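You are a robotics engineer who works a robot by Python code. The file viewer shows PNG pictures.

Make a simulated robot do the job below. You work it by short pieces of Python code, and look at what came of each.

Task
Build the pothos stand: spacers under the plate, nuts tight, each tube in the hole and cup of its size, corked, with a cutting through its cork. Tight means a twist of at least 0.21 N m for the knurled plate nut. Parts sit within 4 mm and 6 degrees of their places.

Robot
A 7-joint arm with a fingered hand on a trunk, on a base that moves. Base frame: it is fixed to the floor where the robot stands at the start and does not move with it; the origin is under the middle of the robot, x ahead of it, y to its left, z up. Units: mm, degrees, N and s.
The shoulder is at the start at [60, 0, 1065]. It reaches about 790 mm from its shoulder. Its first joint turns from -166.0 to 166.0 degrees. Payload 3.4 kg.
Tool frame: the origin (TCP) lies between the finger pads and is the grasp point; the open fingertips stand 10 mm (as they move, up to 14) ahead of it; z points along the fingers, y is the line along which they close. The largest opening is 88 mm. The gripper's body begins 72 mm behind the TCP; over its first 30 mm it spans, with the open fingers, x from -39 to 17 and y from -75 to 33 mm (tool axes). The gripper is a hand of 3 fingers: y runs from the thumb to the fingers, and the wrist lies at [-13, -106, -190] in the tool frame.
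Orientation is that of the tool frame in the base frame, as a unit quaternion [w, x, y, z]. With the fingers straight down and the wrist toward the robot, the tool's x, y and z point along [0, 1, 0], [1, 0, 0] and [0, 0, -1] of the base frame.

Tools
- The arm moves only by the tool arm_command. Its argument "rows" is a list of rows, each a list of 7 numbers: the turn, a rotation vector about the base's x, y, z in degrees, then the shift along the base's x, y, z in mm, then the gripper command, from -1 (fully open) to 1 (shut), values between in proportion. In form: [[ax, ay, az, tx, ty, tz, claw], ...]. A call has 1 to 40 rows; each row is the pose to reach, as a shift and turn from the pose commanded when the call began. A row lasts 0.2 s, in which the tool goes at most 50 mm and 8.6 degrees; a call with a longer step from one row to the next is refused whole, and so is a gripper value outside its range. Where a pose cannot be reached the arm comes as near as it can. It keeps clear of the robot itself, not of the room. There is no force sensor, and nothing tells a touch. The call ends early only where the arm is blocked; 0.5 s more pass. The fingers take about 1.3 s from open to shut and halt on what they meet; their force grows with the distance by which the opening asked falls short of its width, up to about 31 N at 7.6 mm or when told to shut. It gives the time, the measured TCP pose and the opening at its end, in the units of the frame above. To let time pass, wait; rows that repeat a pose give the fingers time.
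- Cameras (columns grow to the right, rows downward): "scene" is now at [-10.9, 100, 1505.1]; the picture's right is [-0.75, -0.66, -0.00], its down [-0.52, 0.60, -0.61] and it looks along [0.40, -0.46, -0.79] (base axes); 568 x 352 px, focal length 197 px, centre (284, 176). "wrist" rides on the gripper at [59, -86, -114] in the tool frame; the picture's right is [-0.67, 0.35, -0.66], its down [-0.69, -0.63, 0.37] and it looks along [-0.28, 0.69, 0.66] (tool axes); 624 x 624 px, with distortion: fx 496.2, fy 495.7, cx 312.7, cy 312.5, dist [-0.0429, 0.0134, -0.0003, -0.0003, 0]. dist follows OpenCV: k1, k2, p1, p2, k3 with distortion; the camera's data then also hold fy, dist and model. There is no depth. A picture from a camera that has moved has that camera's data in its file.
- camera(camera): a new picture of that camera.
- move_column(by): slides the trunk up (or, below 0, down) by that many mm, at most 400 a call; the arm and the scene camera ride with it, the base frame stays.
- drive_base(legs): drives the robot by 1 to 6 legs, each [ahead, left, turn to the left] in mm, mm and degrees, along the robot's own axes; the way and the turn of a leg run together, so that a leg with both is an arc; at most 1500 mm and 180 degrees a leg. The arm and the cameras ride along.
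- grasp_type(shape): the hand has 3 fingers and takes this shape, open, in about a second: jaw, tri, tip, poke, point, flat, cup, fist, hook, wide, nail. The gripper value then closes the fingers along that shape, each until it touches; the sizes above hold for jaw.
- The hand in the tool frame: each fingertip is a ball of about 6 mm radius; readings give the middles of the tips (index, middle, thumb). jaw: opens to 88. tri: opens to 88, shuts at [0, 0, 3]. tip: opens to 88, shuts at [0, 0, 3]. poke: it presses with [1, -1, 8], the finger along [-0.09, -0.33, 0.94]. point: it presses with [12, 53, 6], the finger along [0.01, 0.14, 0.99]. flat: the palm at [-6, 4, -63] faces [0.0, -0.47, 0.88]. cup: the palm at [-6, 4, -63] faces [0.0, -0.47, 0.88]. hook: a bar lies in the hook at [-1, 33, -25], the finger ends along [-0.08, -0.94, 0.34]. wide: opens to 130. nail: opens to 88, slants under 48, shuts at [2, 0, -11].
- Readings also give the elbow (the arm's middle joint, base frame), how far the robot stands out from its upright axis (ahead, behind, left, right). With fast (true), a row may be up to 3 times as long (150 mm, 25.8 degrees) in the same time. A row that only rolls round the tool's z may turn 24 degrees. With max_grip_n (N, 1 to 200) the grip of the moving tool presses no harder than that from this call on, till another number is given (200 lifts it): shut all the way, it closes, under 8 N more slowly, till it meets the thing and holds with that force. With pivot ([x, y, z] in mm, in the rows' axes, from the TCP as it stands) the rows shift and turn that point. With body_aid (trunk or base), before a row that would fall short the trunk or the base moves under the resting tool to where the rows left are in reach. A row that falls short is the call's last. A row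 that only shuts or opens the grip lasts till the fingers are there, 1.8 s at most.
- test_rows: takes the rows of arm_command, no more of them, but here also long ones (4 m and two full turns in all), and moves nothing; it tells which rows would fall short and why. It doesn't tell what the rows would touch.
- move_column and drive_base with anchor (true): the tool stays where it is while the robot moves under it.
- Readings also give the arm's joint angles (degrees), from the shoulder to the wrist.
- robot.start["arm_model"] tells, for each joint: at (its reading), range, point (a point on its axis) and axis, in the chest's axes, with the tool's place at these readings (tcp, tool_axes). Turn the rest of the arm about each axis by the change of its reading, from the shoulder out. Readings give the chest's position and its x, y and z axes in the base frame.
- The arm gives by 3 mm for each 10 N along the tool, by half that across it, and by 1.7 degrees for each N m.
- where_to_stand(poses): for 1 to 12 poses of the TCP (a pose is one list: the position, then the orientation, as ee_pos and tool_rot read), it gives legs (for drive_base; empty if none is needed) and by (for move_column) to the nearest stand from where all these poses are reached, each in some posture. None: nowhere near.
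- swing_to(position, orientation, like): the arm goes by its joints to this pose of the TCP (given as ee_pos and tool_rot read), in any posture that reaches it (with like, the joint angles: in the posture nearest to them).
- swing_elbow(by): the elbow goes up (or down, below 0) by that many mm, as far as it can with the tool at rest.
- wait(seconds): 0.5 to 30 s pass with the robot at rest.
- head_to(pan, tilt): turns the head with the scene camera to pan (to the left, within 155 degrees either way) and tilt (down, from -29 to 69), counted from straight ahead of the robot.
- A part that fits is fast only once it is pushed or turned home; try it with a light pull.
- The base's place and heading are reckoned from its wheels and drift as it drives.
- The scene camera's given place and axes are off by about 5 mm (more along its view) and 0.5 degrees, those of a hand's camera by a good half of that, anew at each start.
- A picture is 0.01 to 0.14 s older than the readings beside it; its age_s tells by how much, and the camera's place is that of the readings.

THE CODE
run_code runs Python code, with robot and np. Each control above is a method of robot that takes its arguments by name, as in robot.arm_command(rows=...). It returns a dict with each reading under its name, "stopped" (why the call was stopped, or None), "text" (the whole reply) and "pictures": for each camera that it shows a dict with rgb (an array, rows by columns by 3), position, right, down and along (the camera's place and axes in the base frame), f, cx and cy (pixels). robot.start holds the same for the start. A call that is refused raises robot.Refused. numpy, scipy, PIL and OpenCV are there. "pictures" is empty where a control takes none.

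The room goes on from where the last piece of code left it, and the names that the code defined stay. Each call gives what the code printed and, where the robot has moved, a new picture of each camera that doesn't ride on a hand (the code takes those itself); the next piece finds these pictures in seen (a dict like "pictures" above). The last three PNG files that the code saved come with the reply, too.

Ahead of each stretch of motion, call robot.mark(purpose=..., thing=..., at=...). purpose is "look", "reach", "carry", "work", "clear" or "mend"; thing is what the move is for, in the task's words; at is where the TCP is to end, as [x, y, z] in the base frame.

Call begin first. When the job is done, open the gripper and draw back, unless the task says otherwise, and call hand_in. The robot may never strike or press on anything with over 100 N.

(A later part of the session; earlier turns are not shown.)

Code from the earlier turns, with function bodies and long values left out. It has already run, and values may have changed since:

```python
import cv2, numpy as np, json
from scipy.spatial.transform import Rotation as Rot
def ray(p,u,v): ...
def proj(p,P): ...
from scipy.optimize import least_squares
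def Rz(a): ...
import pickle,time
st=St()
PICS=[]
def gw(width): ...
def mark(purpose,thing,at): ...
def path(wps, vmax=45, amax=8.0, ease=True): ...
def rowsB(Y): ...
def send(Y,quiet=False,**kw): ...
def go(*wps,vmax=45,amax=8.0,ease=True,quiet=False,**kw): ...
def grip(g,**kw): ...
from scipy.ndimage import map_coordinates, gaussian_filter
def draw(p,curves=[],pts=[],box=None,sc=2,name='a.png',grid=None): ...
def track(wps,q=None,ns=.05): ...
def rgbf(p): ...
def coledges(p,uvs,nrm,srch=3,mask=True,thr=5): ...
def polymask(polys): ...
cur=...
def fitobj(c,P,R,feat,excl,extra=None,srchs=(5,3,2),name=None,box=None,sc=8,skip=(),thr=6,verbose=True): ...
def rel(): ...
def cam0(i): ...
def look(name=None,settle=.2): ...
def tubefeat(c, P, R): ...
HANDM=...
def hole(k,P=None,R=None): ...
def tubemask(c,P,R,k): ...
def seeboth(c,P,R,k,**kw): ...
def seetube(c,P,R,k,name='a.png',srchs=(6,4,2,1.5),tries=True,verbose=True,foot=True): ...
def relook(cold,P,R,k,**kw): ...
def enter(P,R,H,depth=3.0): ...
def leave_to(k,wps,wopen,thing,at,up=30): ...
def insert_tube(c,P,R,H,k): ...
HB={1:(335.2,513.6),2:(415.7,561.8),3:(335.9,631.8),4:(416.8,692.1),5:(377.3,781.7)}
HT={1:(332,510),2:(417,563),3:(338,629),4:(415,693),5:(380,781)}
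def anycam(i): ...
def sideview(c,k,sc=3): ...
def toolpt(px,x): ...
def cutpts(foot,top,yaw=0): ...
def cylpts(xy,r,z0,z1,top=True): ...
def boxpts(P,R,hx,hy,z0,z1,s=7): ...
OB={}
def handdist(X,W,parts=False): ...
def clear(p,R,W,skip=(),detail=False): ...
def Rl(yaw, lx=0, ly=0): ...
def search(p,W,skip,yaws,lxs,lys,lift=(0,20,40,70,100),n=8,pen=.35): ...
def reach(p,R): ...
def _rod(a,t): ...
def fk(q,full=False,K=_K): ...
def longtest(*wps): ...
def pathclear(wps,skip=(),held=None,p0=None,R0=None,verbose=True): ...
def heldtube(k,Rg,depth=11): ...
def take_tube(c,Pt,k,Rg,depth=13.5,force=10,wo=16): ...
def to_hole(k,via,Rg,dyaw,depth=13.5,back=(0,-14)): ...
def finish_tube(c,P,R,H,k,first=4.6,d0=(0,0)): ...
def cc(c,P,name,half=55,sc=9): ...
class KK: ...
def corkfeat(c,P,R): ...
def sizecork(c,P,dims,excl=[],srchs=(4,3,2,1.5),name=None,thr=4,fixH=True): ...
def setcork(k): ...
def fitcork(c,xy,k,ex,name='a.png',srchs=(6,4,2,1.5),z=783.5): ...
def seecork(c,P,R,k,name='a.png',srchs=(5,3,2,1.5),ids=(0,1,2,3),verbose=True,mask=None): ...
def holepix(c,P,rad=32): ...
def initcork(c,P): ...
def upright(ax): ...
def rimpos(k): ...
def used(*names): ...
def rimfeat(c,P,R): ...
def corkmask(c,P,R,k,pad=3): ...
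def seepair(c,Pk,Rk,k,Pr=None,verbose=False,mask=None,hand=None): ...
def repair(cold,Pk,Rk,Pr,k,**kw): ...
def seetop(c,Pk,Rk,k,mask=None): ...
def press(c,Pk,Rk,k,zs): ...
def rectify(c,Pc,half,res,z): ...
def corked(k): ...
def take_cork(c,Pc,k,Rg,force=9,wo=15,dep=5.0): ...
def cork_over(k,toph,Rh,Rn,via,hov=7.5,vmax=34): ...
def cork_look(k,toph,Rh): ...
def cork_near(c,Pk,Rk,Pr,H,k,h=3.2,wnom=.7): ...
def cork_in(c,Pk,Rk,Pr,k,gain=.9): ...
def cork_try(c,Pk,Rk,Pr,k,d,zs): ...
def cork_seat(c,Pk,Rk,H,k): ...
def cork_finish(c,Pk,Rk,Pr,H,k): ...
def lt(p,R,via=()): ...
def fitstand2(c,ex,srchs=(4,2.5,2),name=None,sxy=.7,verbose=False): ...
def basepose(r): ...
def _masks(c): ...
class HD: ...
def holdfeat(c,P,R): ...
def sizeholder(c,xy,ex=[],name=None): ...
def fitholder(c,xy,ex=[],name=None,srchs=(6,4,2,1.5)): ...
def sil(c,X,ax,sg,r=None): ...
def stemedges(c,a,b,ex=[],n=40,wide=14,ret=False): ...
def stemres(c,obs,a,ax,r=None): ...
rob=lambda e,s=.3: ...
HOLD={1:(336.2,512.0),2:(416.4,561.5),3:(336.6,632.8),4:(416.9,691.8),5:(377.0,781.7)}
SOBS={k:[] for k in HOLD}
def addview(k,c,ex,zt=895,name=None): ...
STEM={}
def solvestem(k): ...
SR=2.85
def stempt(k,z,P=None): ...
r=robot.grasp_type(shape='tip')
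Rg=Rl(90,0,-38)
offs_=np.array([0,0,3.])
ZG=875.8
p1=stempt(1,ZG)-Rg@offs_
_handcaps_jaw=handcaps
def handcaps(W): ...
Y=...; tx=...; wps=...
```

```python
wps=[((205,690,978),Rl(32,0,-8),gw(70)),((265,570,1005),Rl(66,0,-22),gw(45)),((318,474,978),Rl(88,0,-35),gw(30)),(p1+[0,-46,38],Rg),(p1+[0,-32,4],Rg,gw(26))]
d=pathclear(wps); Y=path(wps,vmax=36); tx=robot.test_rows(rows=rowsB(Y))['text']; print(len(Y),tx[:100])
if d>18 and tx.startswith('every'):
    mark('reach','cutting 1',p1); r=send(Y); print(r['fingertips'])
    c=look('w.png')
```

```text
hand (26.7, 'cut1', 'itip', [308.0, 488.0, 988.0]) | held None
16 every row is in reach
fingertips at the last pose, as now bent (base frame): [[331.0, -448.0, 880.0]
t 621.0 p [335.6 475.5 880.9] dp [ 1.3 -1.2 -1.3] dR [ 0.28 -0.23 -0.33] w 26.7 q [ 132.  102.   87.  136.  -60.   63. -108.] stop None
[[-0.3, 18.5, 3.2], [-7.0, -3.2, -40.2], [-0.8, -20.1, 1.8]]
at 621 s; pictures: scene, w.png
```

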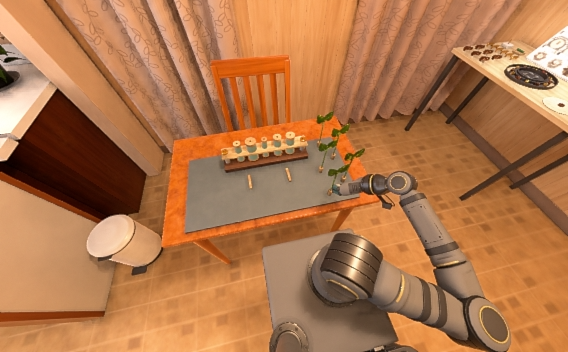

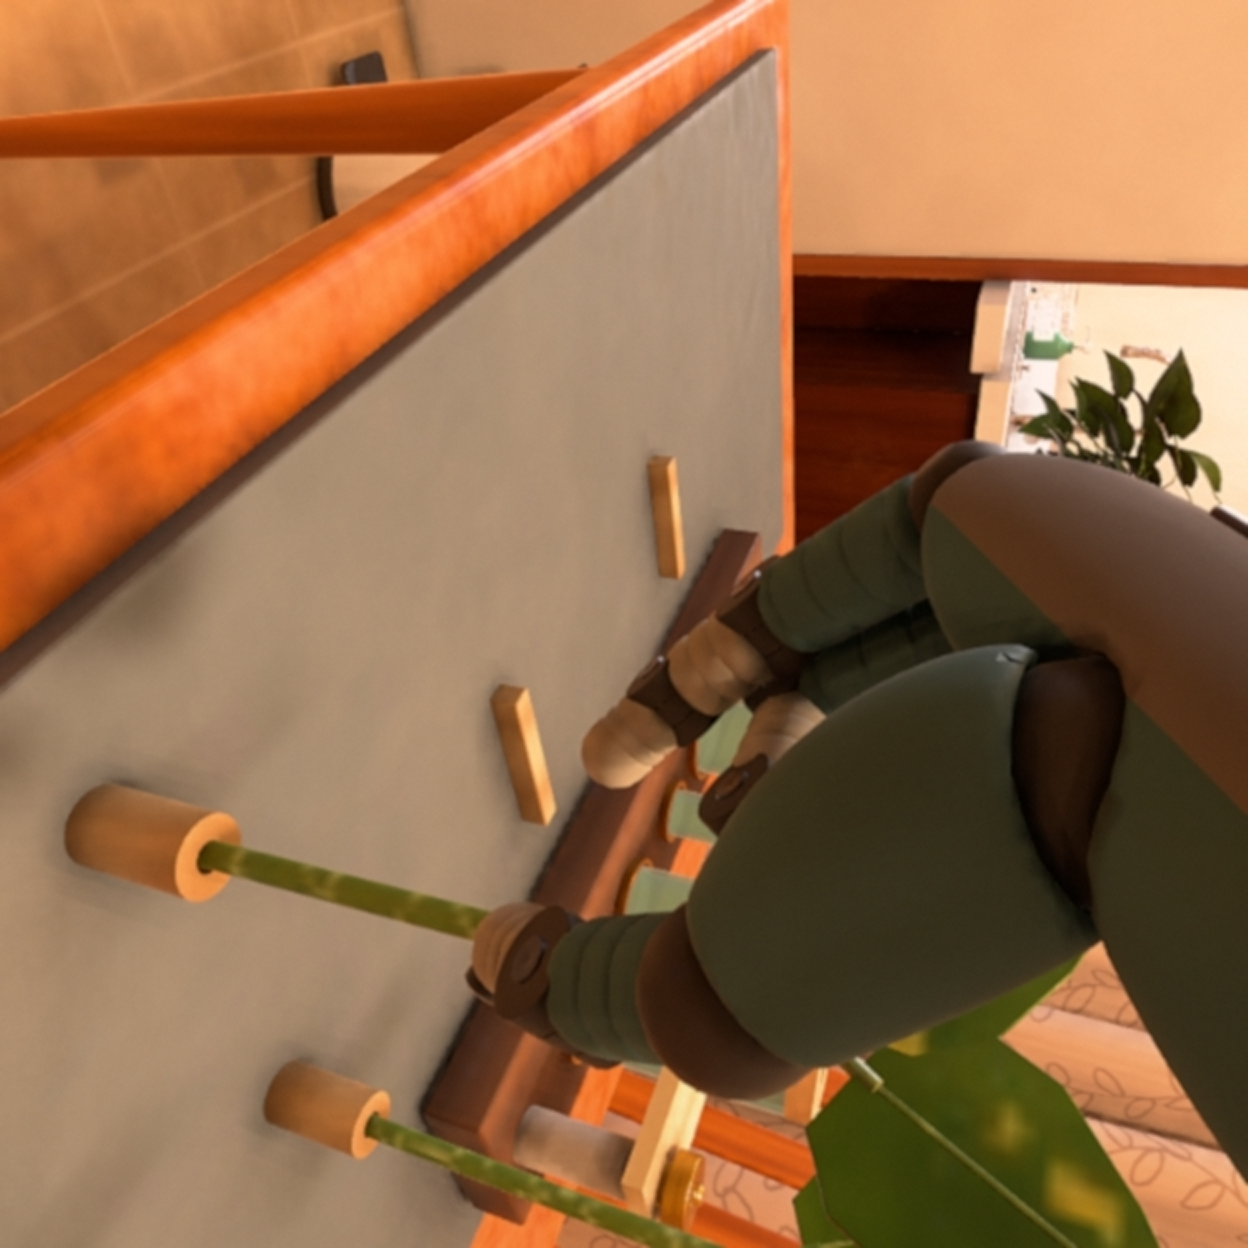

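```python
HANDS=[(286,365),(312,345),(335,325),(375,280),(445,232),(470,215),(624,250),(624,624),(440,548),(370,553),(320,540),(295,540),(228,500),(232,462),(250,447),(285,449),(340,450),(345,400),(305,398)]
P1=addview(1,c,[HANDS],name='a.png'); solvestem(1); P2=addview(2,c,[HANDS]); solvestem(2); print(P1,P2,(c['t']-st.p).round(2))
offs_=np.array([-.3,-.3,2.6])
tg=stempt(1,ZG+P1[2]-793,P1)-Rg@offs_-.5*(c['t']-st.p); print(tg)
go((tg,Rg,gw(18)),vmax=13)
c=look('w.png'); P1=addview(1,c,[HANDS],name='b.png'); solvestem(1); print(P1,st.r['fingertips'])
q=stempt(1,(c['t']+c['Rt']@offs_)[2],P1); print('stem - pinch centre',(q-c['t']-c['Rt']@offs_).round(2),'over foot',q[2]-(P1[2]-29.7))
```

```text
1 off [-0.41 -0.36] lean deg [-0.68 -0.91] sd [0.31 0.21] r 2.8 [(168, 55, np.float64(0.17)), (169, 70, np.float64(0.16)), (216, 26, np.float64(0.15)), (222, 44, np.float64(0.08))]
numpy/_core/fromnumeric.py:3860: RuntimeWarning: Mean of empty slice.
  return _methods._mean(a, axis=axis, dtype=dtype,
numpy/_core/_methods.py:144: RuntimeWarning: invalid value encountered in scalar divide
  ret = ret.dtype.type(ret / rcount)
2 off [0.31 0.5 ] lean deg [0.75 0.7 ] sd [0.28 0.08] r 2.86 [(207, 77, np.float64(0.11)), (216, 79, np.float64(0.11))]
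[335.3147672  512.34016617 793.47847339] [416.4 561.5 793. ] [ 0.58 -0.85  0.11]
[333.33236988 509.24922504 878.56687295]
t 622.3 p [333.8 508.1 877.8] dp [ 0.4 -1.1 -0.8] dR [ 0.18 -0.25 -0.34] w 15.8 q [ 124.  101.   88.  131.  -62.   60. -106.] stop None
1 off [-0.44 -0.34] lean deg [-0.56 -0.96] sd [0.17 0.18] r 2.79 [(168, 55, np.float64(0.16)), (169, 70, np.float64(0.16)), (216, 26, np.float64(0.18)), (222, 44, np.float64(0.07)), (223, 77, np.float64(0.09))]
[334.86345174 511.99422533 792.70769568] [[0.5, 15.0, 4.1], [-7.0, -3.2, -40.2], [-0.2, -16.1, 3.3]]
stem - pinch centre [-0.52  0.37 -0.29] over foot 113.8215227363188
at 622 s; pictures: scene, a.png, w.png, b.png
```

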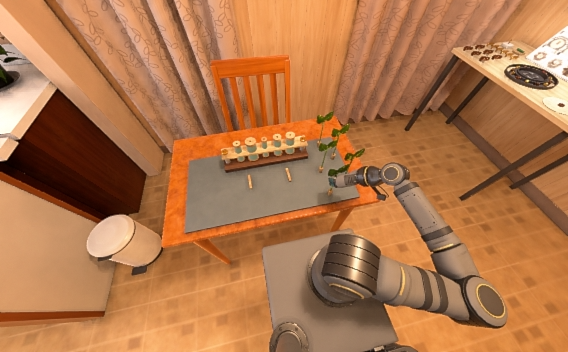

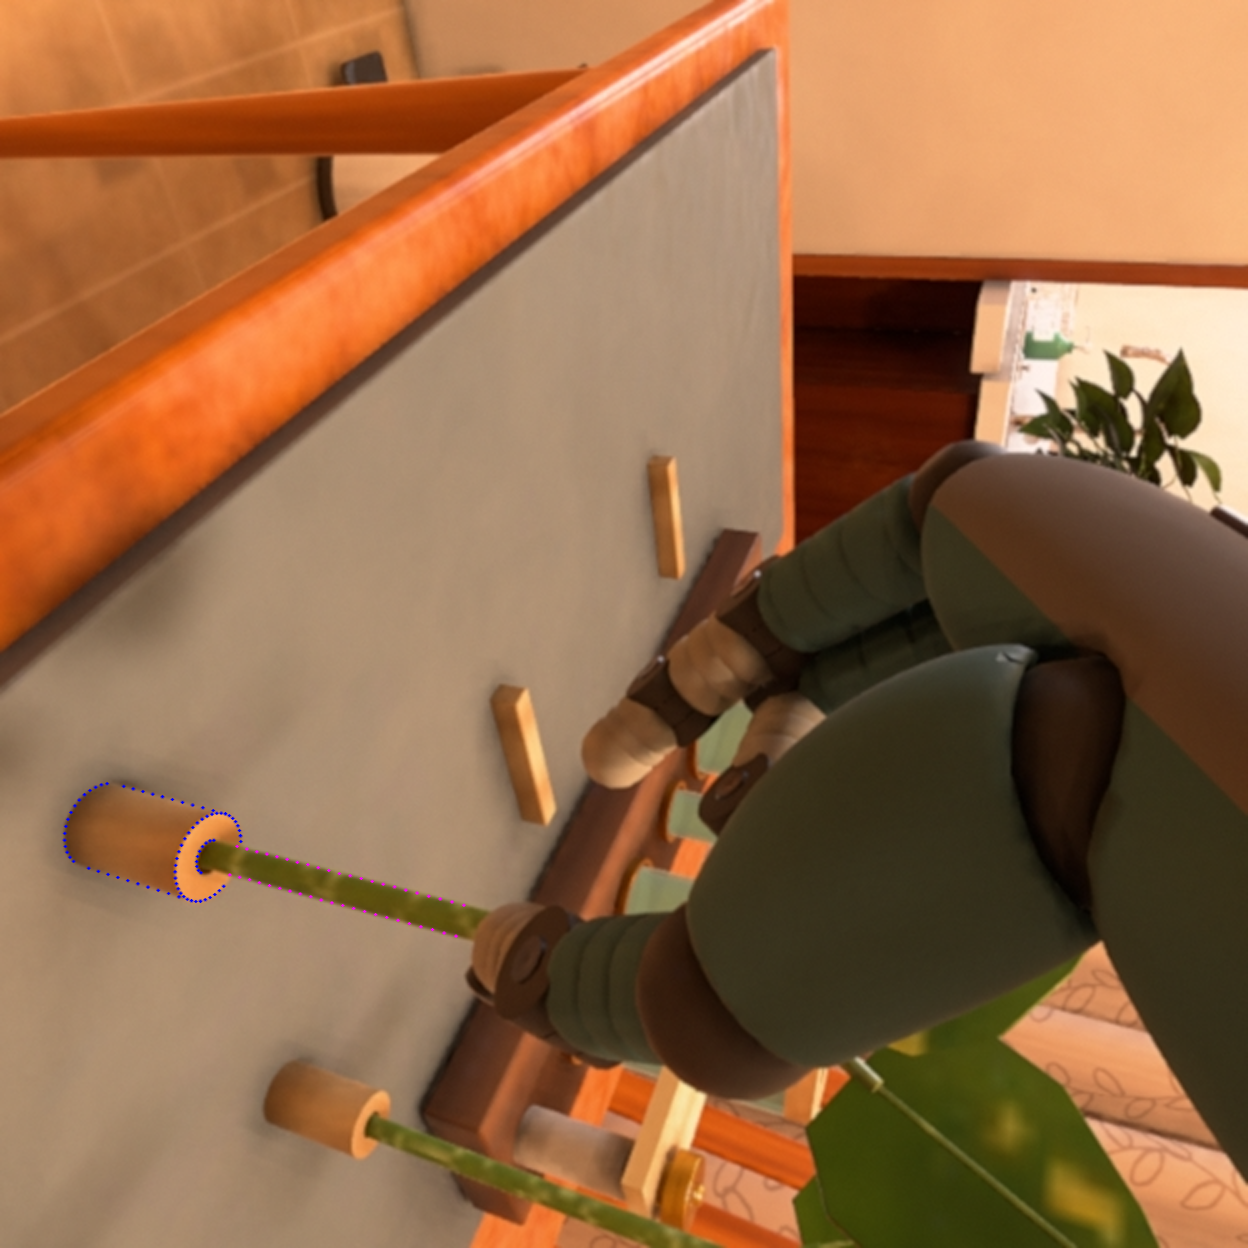

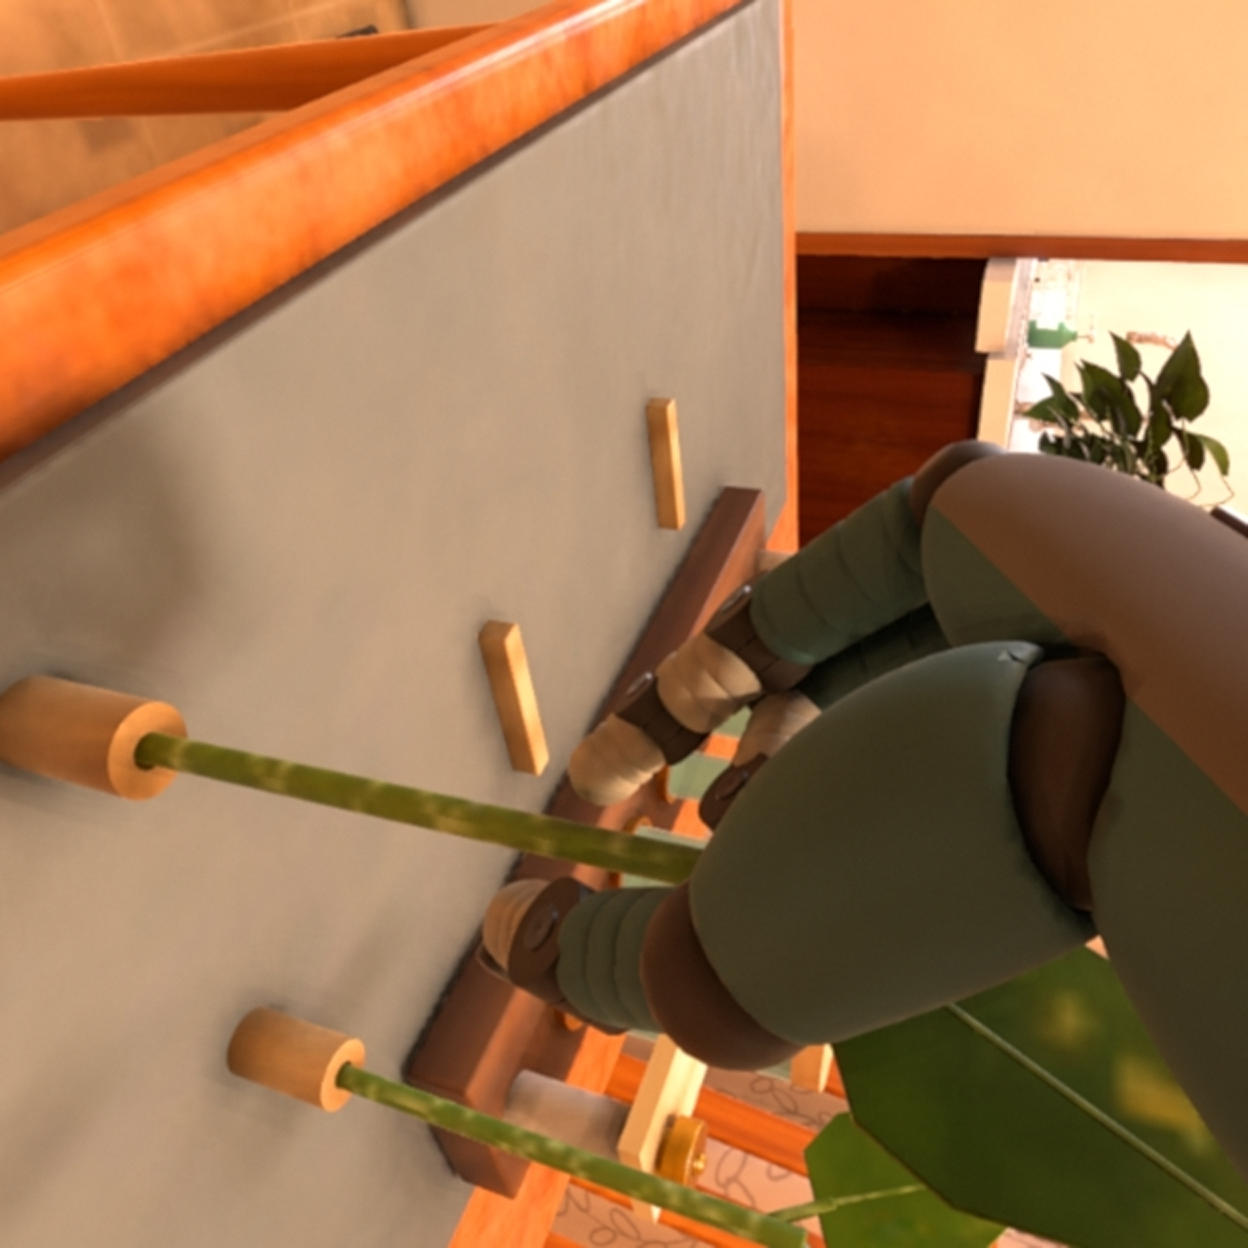

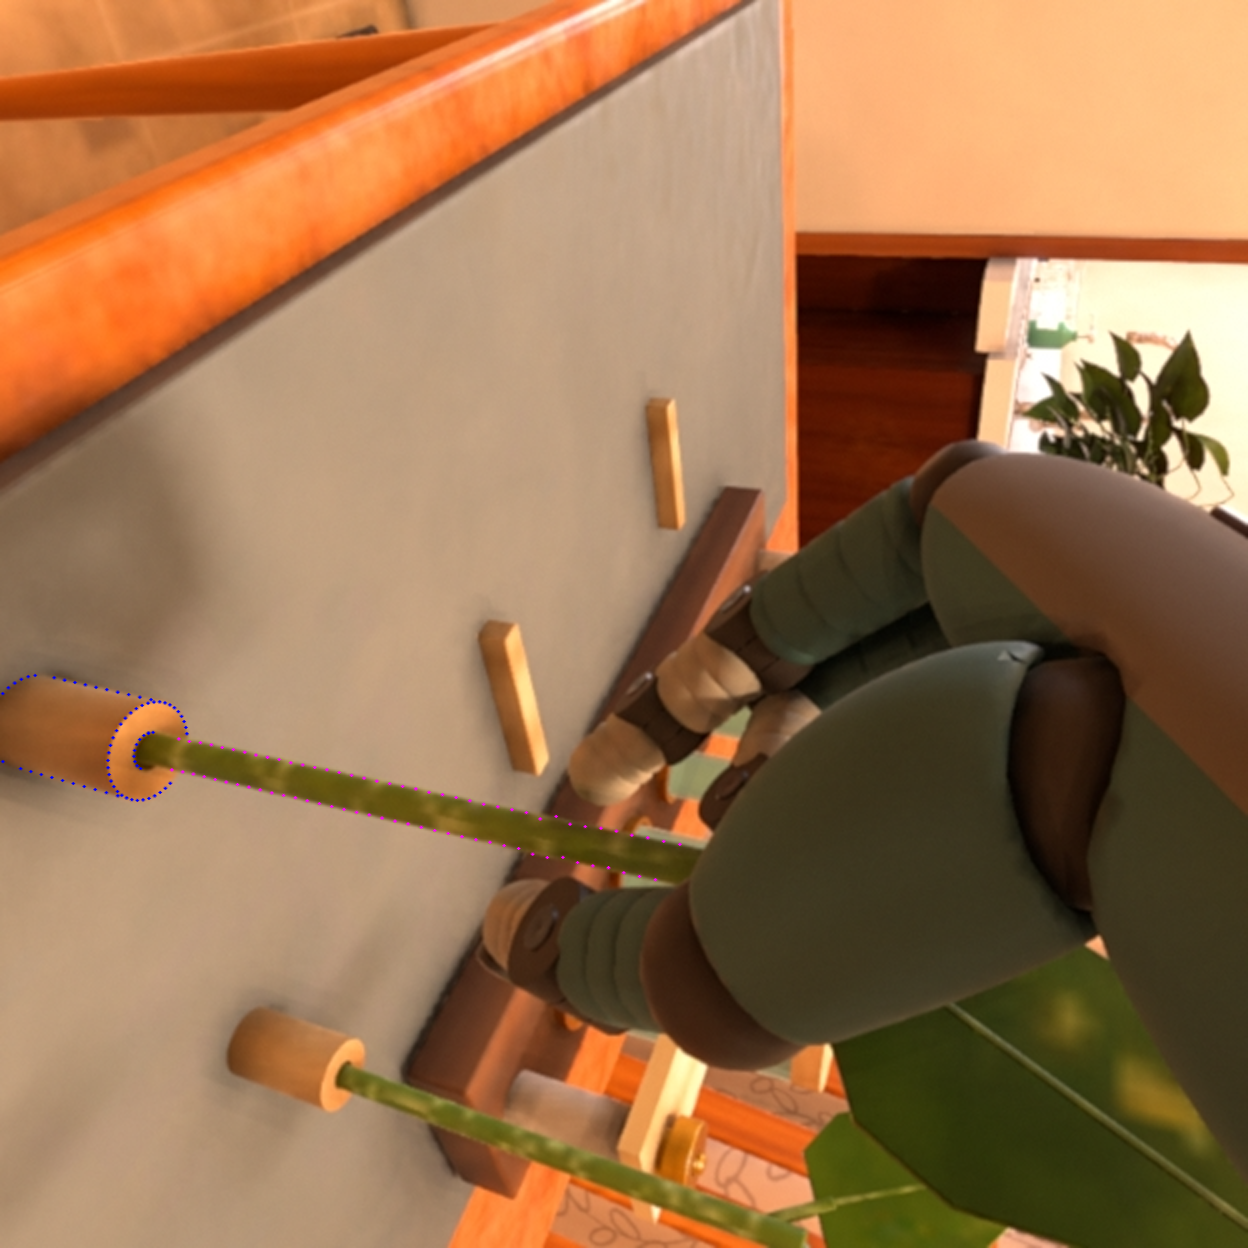

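```python
Rg=Rl(90,0,-36); ZG=871.8
q=stempt(1,P1[2]-29.7+108.5,P1); tg=q-Rg@offs_-(c['t']-st.p); print(tg-st.p)
go((tg,Rg),vmax=8)
cb=look(); Pb=addview(1,cb,[HANDS]); q=stempt(1,(cb['t']+cb['Rt']@offs_)[2],Pb); print('stem - pinch centre',(q-cb['t']-cb['Rt']@offs_).round(2),'over foot',q[2]-(Pb[2]-29.7))
r=grip(gw(1.5),max_grip_n=5); print(r['fingertips'])
c=look('w.png'); P1=fitholder(c,Pb[:2],[HANDS]); print(Pb,P1)
draw(c,[np.linspace(stempt(1,793,P1),stempt(1,900,P1),30)],box=(0,300,400,520),sc=3.5,name='a.png')
```

```text
[-0.46170677  0.53620499 -5.84013606]
t 623.5 p [335.4 509.  873.6] dp [ 2.5 -0.8  0.9] dR [ 0.19 -0.29 -0.32] w 16.7 q [ 122.  100.   87.  130.  -62.   60. -104.] stop None
stem - pinch centre [-0.52 -1.1  -0.15] over foot 108.2808517168886
t 624.8 p [334.4 509.7 871.8] dp [ 1.5 -0.1 -0.9] dR [ 0.19 -0.29 -0.32] w 4.7 q [ 122.  100.   87.  130.  -62.   60. -104.] stop None
[[1.5, 8.0, 3.0], [-7.6, -3.0, -43.1], [0.2, -7.2, 1.6]]
[335.53790135 511.16732754 792.84823583] [335.63961125 511.55989276 792.38207842]
at 625 s; pictures: scene, w.png, a.png
```

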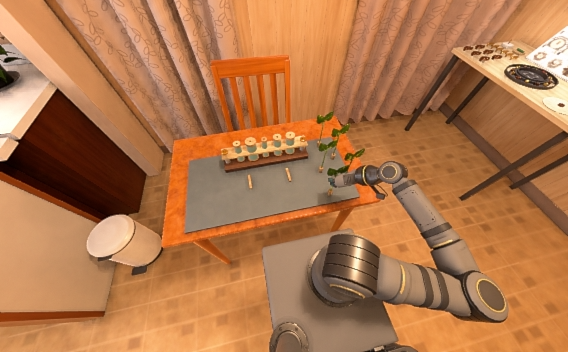

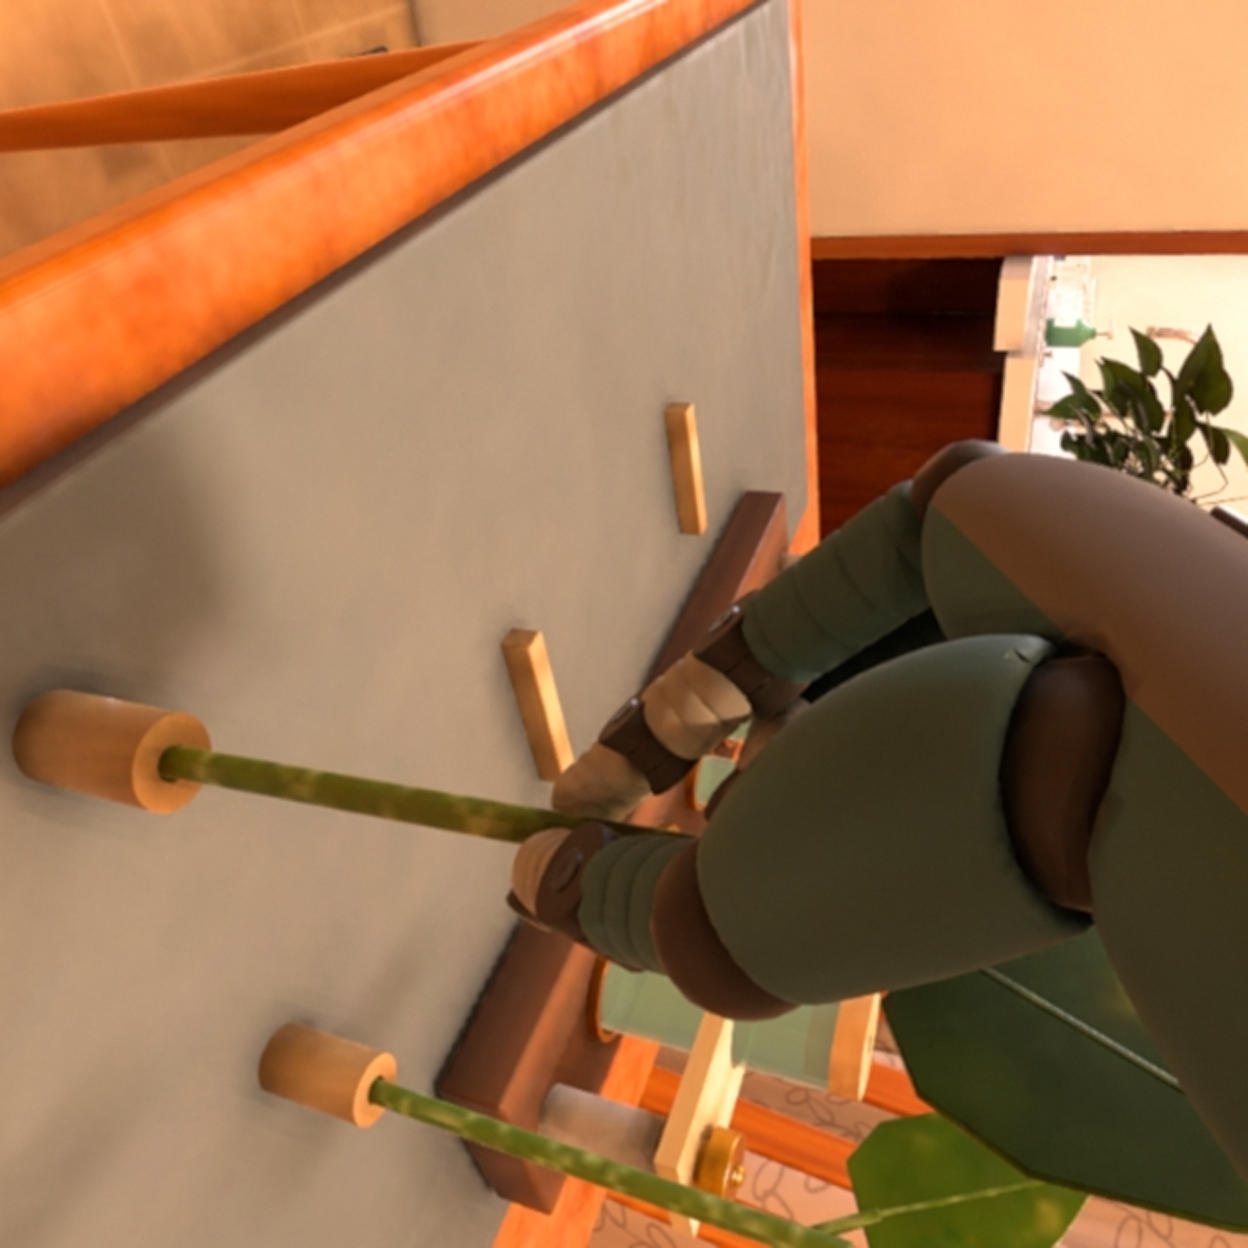

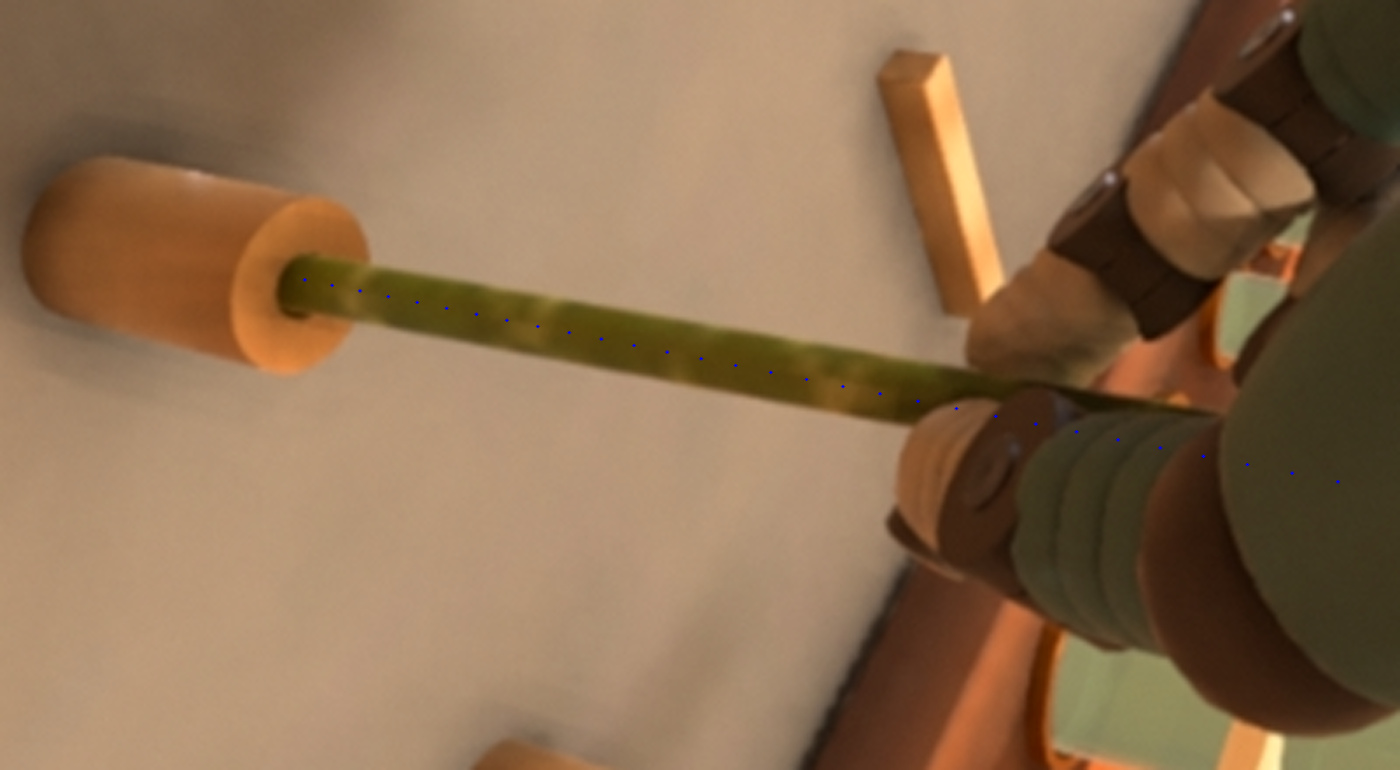

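```python
cgrip=c
mark('carry','cutting 1',hole(4)+[0,0,56])
g=st.g; send(np.array([[0,0,0,-.02*z,-.018*z,z,g] for z in (4,11,19,27,34,39)])); print(st.r['fingertips'])
c=look('w.png'); draw(c,[],box=(0,300,330,480),sc=4.2,name='a.png',grid=10)
```

```text
t 626.6 p [333.3 508.3 910.3] dp [ 1.2 -0.7 -1.4] dR [ 0.19 -0.29 -0.32] w 3.4 q [ 121.   99.   94.  131.  -58.   63. -101.] stop None
[[0.8, 8.2, 4.5], [-6.4, -2.9, -46.2], [0.2, -7.2, 1.6]]
at 627 s; pictures: scene, w.png, a.png
```

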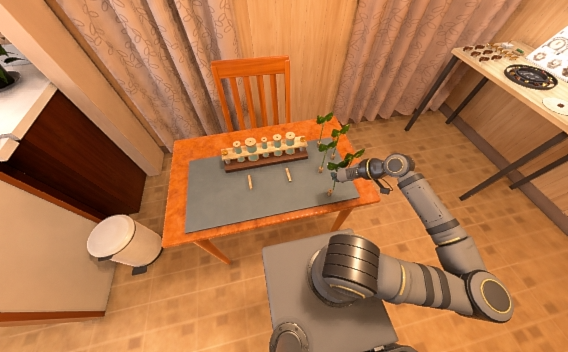

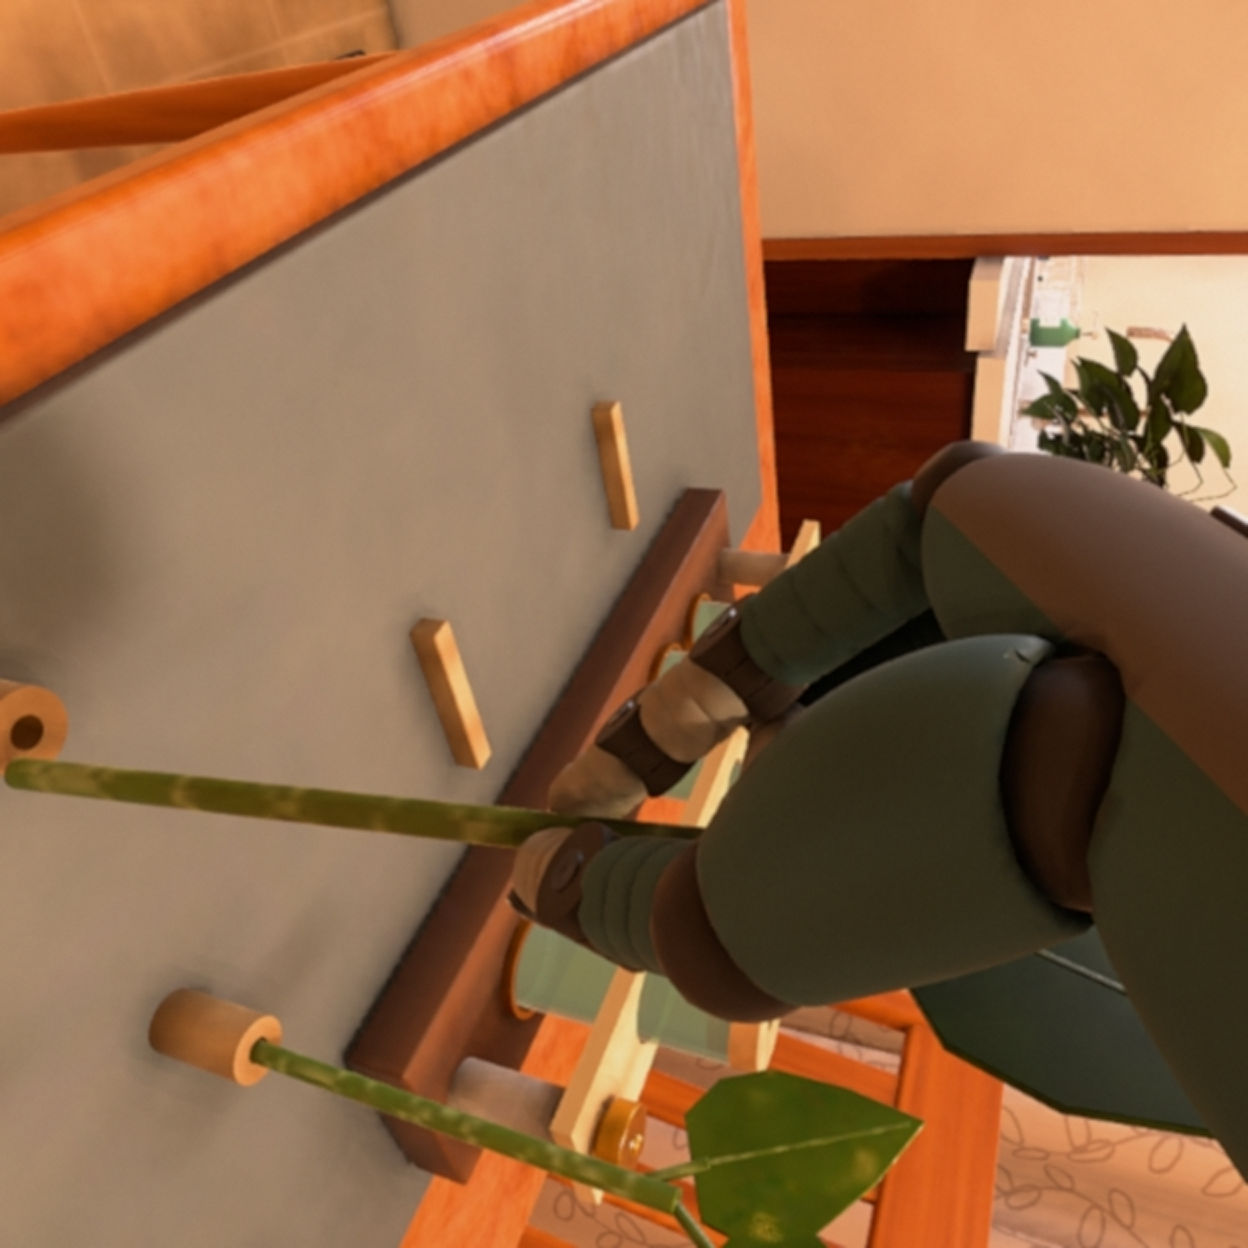

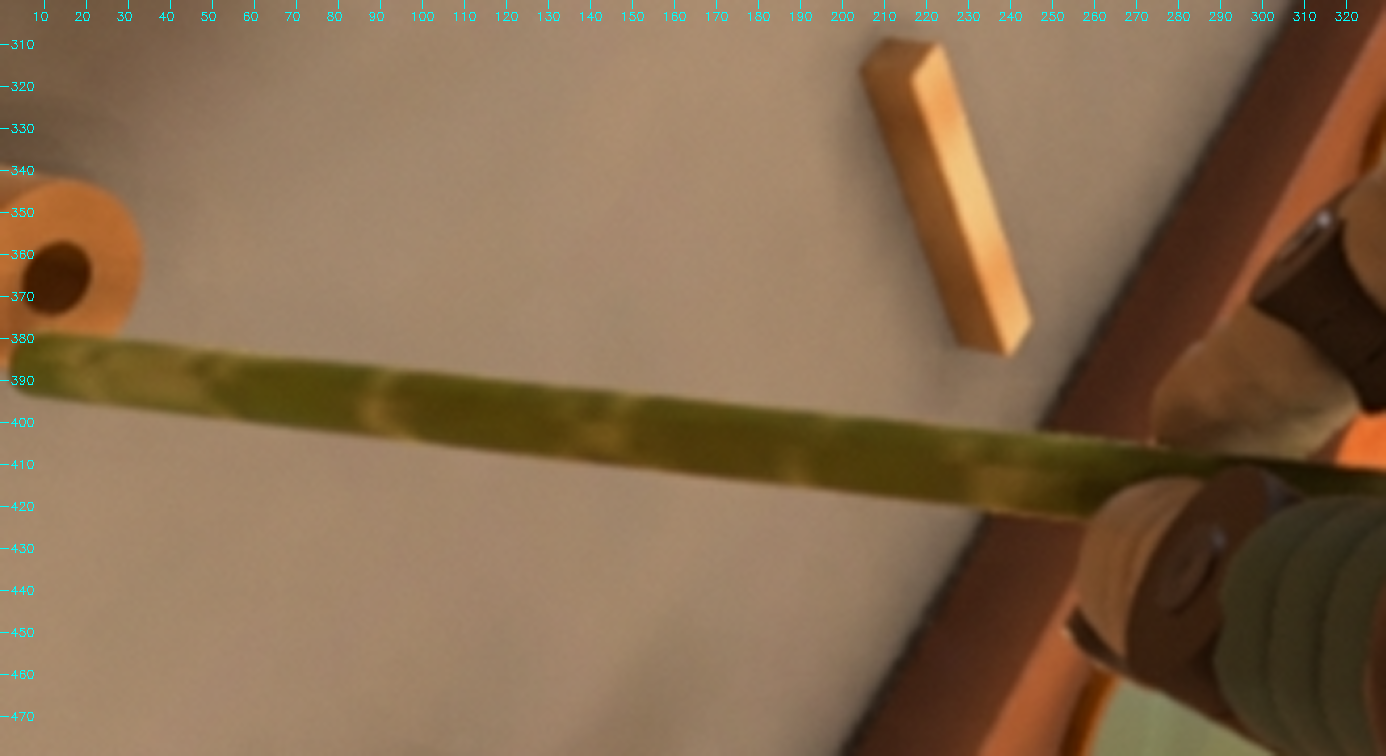

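```python
SR=2.8
HANDH=[(270,395),(290,375),(305,360),(335,325),(375,280),(445,232),(470,215),(624,250),(624,624),(440,520),(370,515),(300,485),(250,455),(254,425),(262,412),(270,405)]
def seestem(c,f,p,L=108.3,sL=.6,name='a.png',foot=True,wide=14,pp=np.array([.5,.4,2.6]),extra=None,ex=[]):
    # f: foot, p: point on the stem at the pinch, both in the tool frame
    W=lambda x:c['t']+c['Rt']@x
    for it in range(2):
        obs=stemedges(c,W(f+(p-f)*.03),W(p+(f-p)*.08),[HANDH]+ex,n=60,wide=wide if it==0 else 2)
        a0=W(f); ax0=(W(p)-a0)/np.linalg.norm(p-f)
        def footpts(a,ax):
            d=a-c['position']; d=d-ax*(d@ax); d/=np.linalg.norm(d); nn=np.cross(ax,d); an=np.radians(np.linspace(125,235,9))[:,None]
            return a+SR*(np.cos(an)*d+np.sin(an)*nn),-np.sin(an)*d+np.cos(an)*nn
        fo=None
        if foot and it>0:
            X,T=footpts(a0,ax0); q=proj(c,X); t=proj(c,X+.1*T)-q; t/=np.linalg.norm(t,axis=1)[:,None]; Nn=np.c_[t[:,1],-t[:,0]]
            E,ok,bb=footedges(c,q,Nn); fo=(E,Nn,ok) if ok.sum()>=3 else None
        def res(x):
            f_,p_=x[:3],x[3:]; a=W(f_); ax=W(p_)-a; Ln=np.linalg.norm(ax); ax=ax/Ln; sd=(p_-f_)/Ln; dp=p_-pp; al=dp@sd; dp=dp-al*sd
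            out=[rob(stemres(c,obs,a,ax))*.15,[(Ln-L)/sL,al/.05],dp/[.8,.35,.8]]
            if fo is not None: out.append(rob(((proj(c,footpts(a,ax)[0])-fo[0])*fo[1]).sum(1)[fo[2]])*.7)
            if extra: out.append(extra(a,ax))
            return np.concatenate(out)
        so=least_squares(res,np.r_[f,p],method='lm'); f,p=so.x[:3],so.x[3:]
    a=W(f); ax=(W(p)-a)/np.linalg.norm(p-f); sd=np.sqrt(np.diag(np.linalg.inv(so.jac.T@so.jac)))
    print('pic',c['i'],'foot in hand',f.round(2),'sd',sd[:3].round(1),'pinch',p.round(2),'L',np.linalg.norm(p-f).round(2),'px',proj(c,a)[0].round(1),'tilt',np.degrees(ax[:2]).round(2),'n',sum(len(o[1]) for o in obs),0 if fo is None else fo[2].sum(),'med',np.median(np.abs(stemres(c,obs,a,ax))).round(2))
    if name: draw(c,[footpts(a,ax)[0]],[o[2] for o in obs]+([fo[0][fo[2]]] if fo is not None else []),box=(0,310,300,470),sc=4.6,name=name)
    return f,p
def footedges(c,q,Nn,srch=5):
    I=rgbf(PICS[c['i']]); G=(I[...,1]-.72*I[...,0]-.45*I[...,2])/(I.sum(-1)+40); ts=np.arange(-srch,srch+.01,.25)
    P=q[:,None,:]+ts[None,:,None]*Nn[:,None,:]; f=lambda o:map_coordinates(G,[(P+o*Nn[:,None,:])[...,1],(P+o*Nn[:,None,:])[...,0]],order=1,mode='nearest')
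    D=np.abs(f(.75)-f(-.75)); k=D.argmax(1); E0=P[np.arange(len(q)),k]
    E,ok,b=coledges(c,np.maximum(E0,0),Nn,1.0,mask=False,thr=5); E[~ok]=E0[~ok]
    return E,(E0.min(1)>1.2)&(k>0)&(k<len(ts)-1),b
def footguess(c,px,L=108.3,pp=np.array([.5,.4,2.6])):
    o,d=ray(c,*px); d=d/np.linalg.norm(d); w_=o-(c['t']+c['Rt']@pp); b_=w_@d; t=-b_+np.sqrt(b_*b_-(w_@w_-L*L)); return c['Rt'].T@(o+t*d-c['t'])
pp=np.array([.5,.4,2.6])
# pose at the grip, while still in the holder
fg=cgrip['Rt'].T@(P1-[0,0,29.7]-cgrip['t']); Lg=np.linalg.norm(fg-pp); print(fg.round(2),Lg)
f,p=seestem(c,footguess(c,(8,386),Lg),pp,L=Lg)
time.sleep(2.0); c2=look(); f2,p2=seestem(c2,f,p,L=Lg,name='b.png')
```

```text
[63.37 -1.72 89.91] 107.61298772788696
pic 226 foot in hand [ 63.03 -11.21  89.48] sd [0.1 0.3 0.8] pinch [0.83 0.49 2.38] L 107.67 px [  9.6 386.1] tilt [-6.35 -0.49] n 119 9 med 0.11
pic 227 foot in hand [ 63.06 -11.26  89.45] sd [0.1 0.3 0.8] pinch [0.84 0.5  2.37] L 107.67 px [  9.4 386.2] tilt [-6.38 -0.48] n 119 9 med 0.1
at 627 s; pictures: a.png, b.png
```

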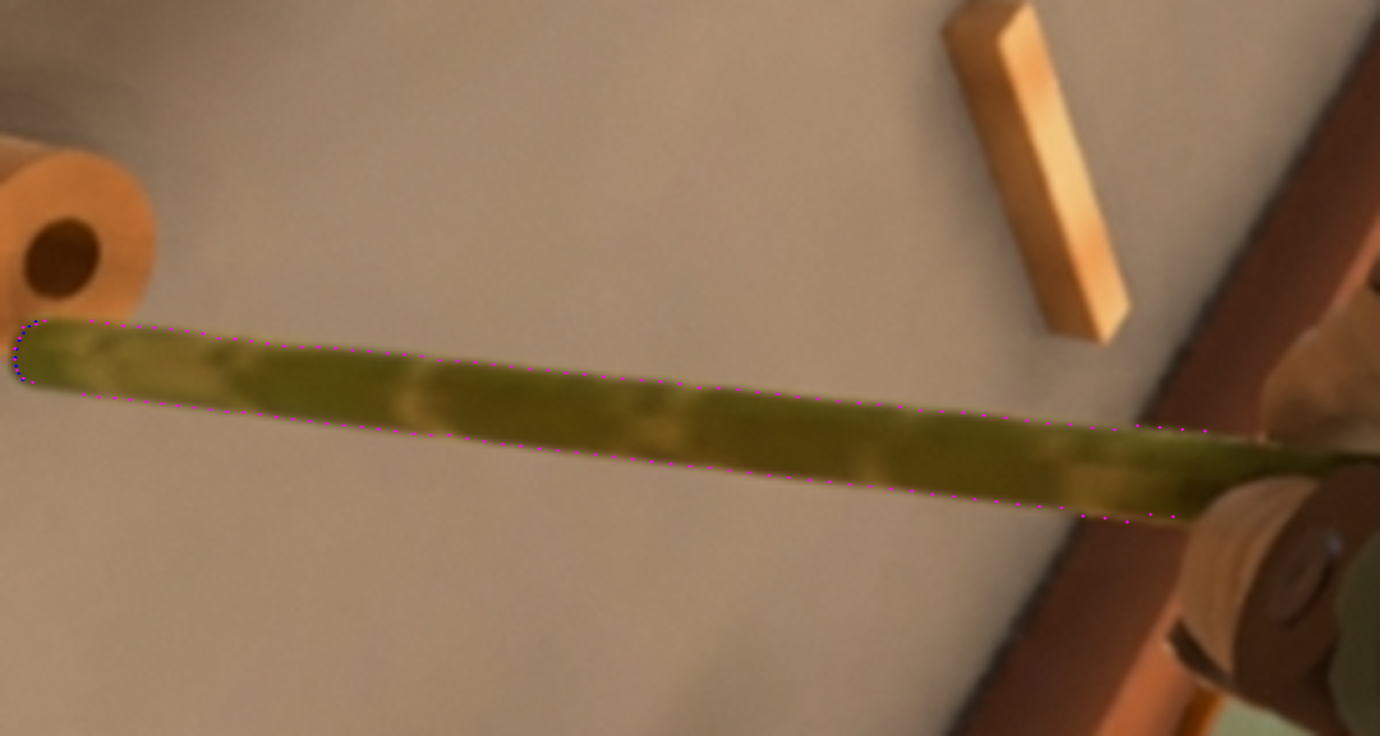

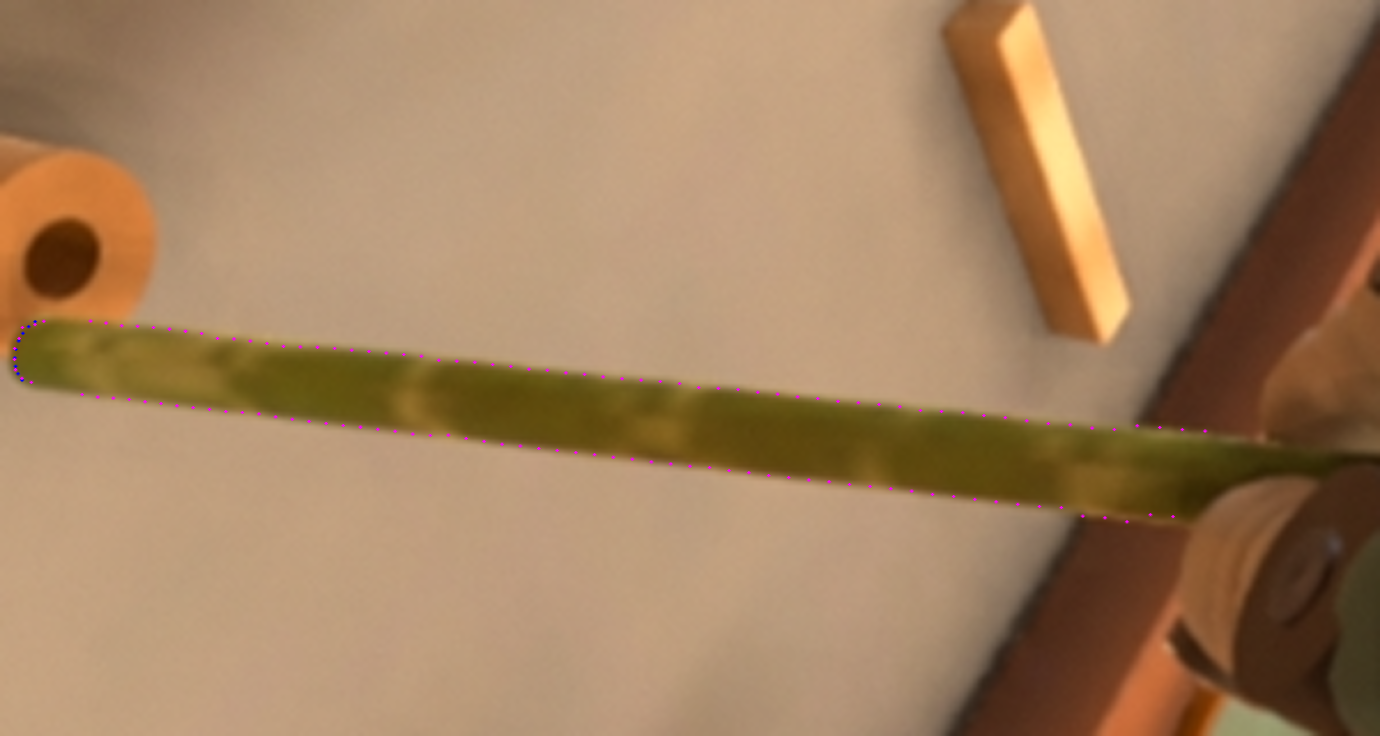

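```python
c=c2; f,p=f2,p2; Ls=Lg
del OB['cut1']
def corktop(k): return hole(k)+[0,0,47.4]
def heldcut(c,f,p):
    ax=c['Rt']@(p-f)/np.linalg.norm(p-f); a=c['t']+c['Rt']@f; X=cutpts([0,0,0],[0,0,148]); Rs_=upright(ax).T
    Xw=a+X[:,:3]@Rs_.T; return dict(X=np.c_[(Xw-c['t'])@c['Rt'],X[:,3]],W=4)
def cut_plan(c,f,p,k,via,dyaw=-40,near=(7,-9,6),vmax=32):
    Ru=upright(st.R@(p-f)/np.linalg.norm(p-f))@st.R; Rn=Rz(dyaw)@Ru; t=corktop(k)-Rn@f; hc=heldcut(c,f,p)
    wps=[(w_[0],Rz(dyaw*w_[1])@Ru) for w_ in via]+[(t+[near[0]+2,near[1]-10,near[2]+10],Rn),(t+near,Rn)]
    d=pathclear(wps,held=hc,skip=('k%d'%k,'t%d'%k,'hold%d'%cur))
    print('down',end=' '); pathclear([(t+[0,0,-101],Rn)],p0=t,R0=Rn,held=hc,skip=('k%d'%k,'t%d'%k,'plate','base'))
    Y=path(wps,vmax=vmax); tx=robot.test_rows(rows=rowsB(Y))['text']; print(len(Y),tx[:100],longtest(*wps,(t+[0,0,-101],Rn))[:80]); print(track(wps)[-1].round(0))
    return Y,t,d>12 and tx.startswith('every'),hc
cur=1
Y,t,ok,hc=cut_plan(c,f,p,4,[((318,514,950),0),((262,575,1008),.4),((234,690,1026),.9)])
if ok:
    mark('carry','cutting 1',t-[0,0,101]); send(Y); c=look('w.png'); print(st.r['fingertips'])
    f,p=seestem(c,f,p,L=Ls)
```

```text
hand (58.3, 'cut2', 'tmid', [330.0, 509.0, 920.0]) | held (45.2, 'k3', [231.0, 752.0, 1012.0])
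down hand (21.3, 'k3', 'imid', [224.0, 761.0, 905.0]) | held (37.0, 'k3', [224.0, 761.0, 997.0])
12 every row is in reach
fingertips at the last pose, as now bent (base frame): [[613.0, -500.0, 1008.0 every row is in reach
[ 62.  38.  69. 105. -58.  12. -24.   0.]
t 630.3 p [ 231.3  751.5 1010.1] dp [ 0.5 -0.4 -1.6] dR [-0.15 -0.59 -0.04] w 1.4 q [ 64.  45.  77. 104. -76.  19. -12.] stop None
[[0.6, 6.7, 3.7], [-7.0, -1.9, -47.9], [-0.5, -7.3, 3.2]]
pic 228 foot in hand [63.61 -7.88 89.4 ] sd [0.1 0.3 0.8] pinch [0.24 0.31 2.78] L 107.63 px [ 15.2 378.5] tilt [ 1.72 -0.65] n 117 9 med 0.64
at 630 s; pictures: scene, w.png, a.png
```

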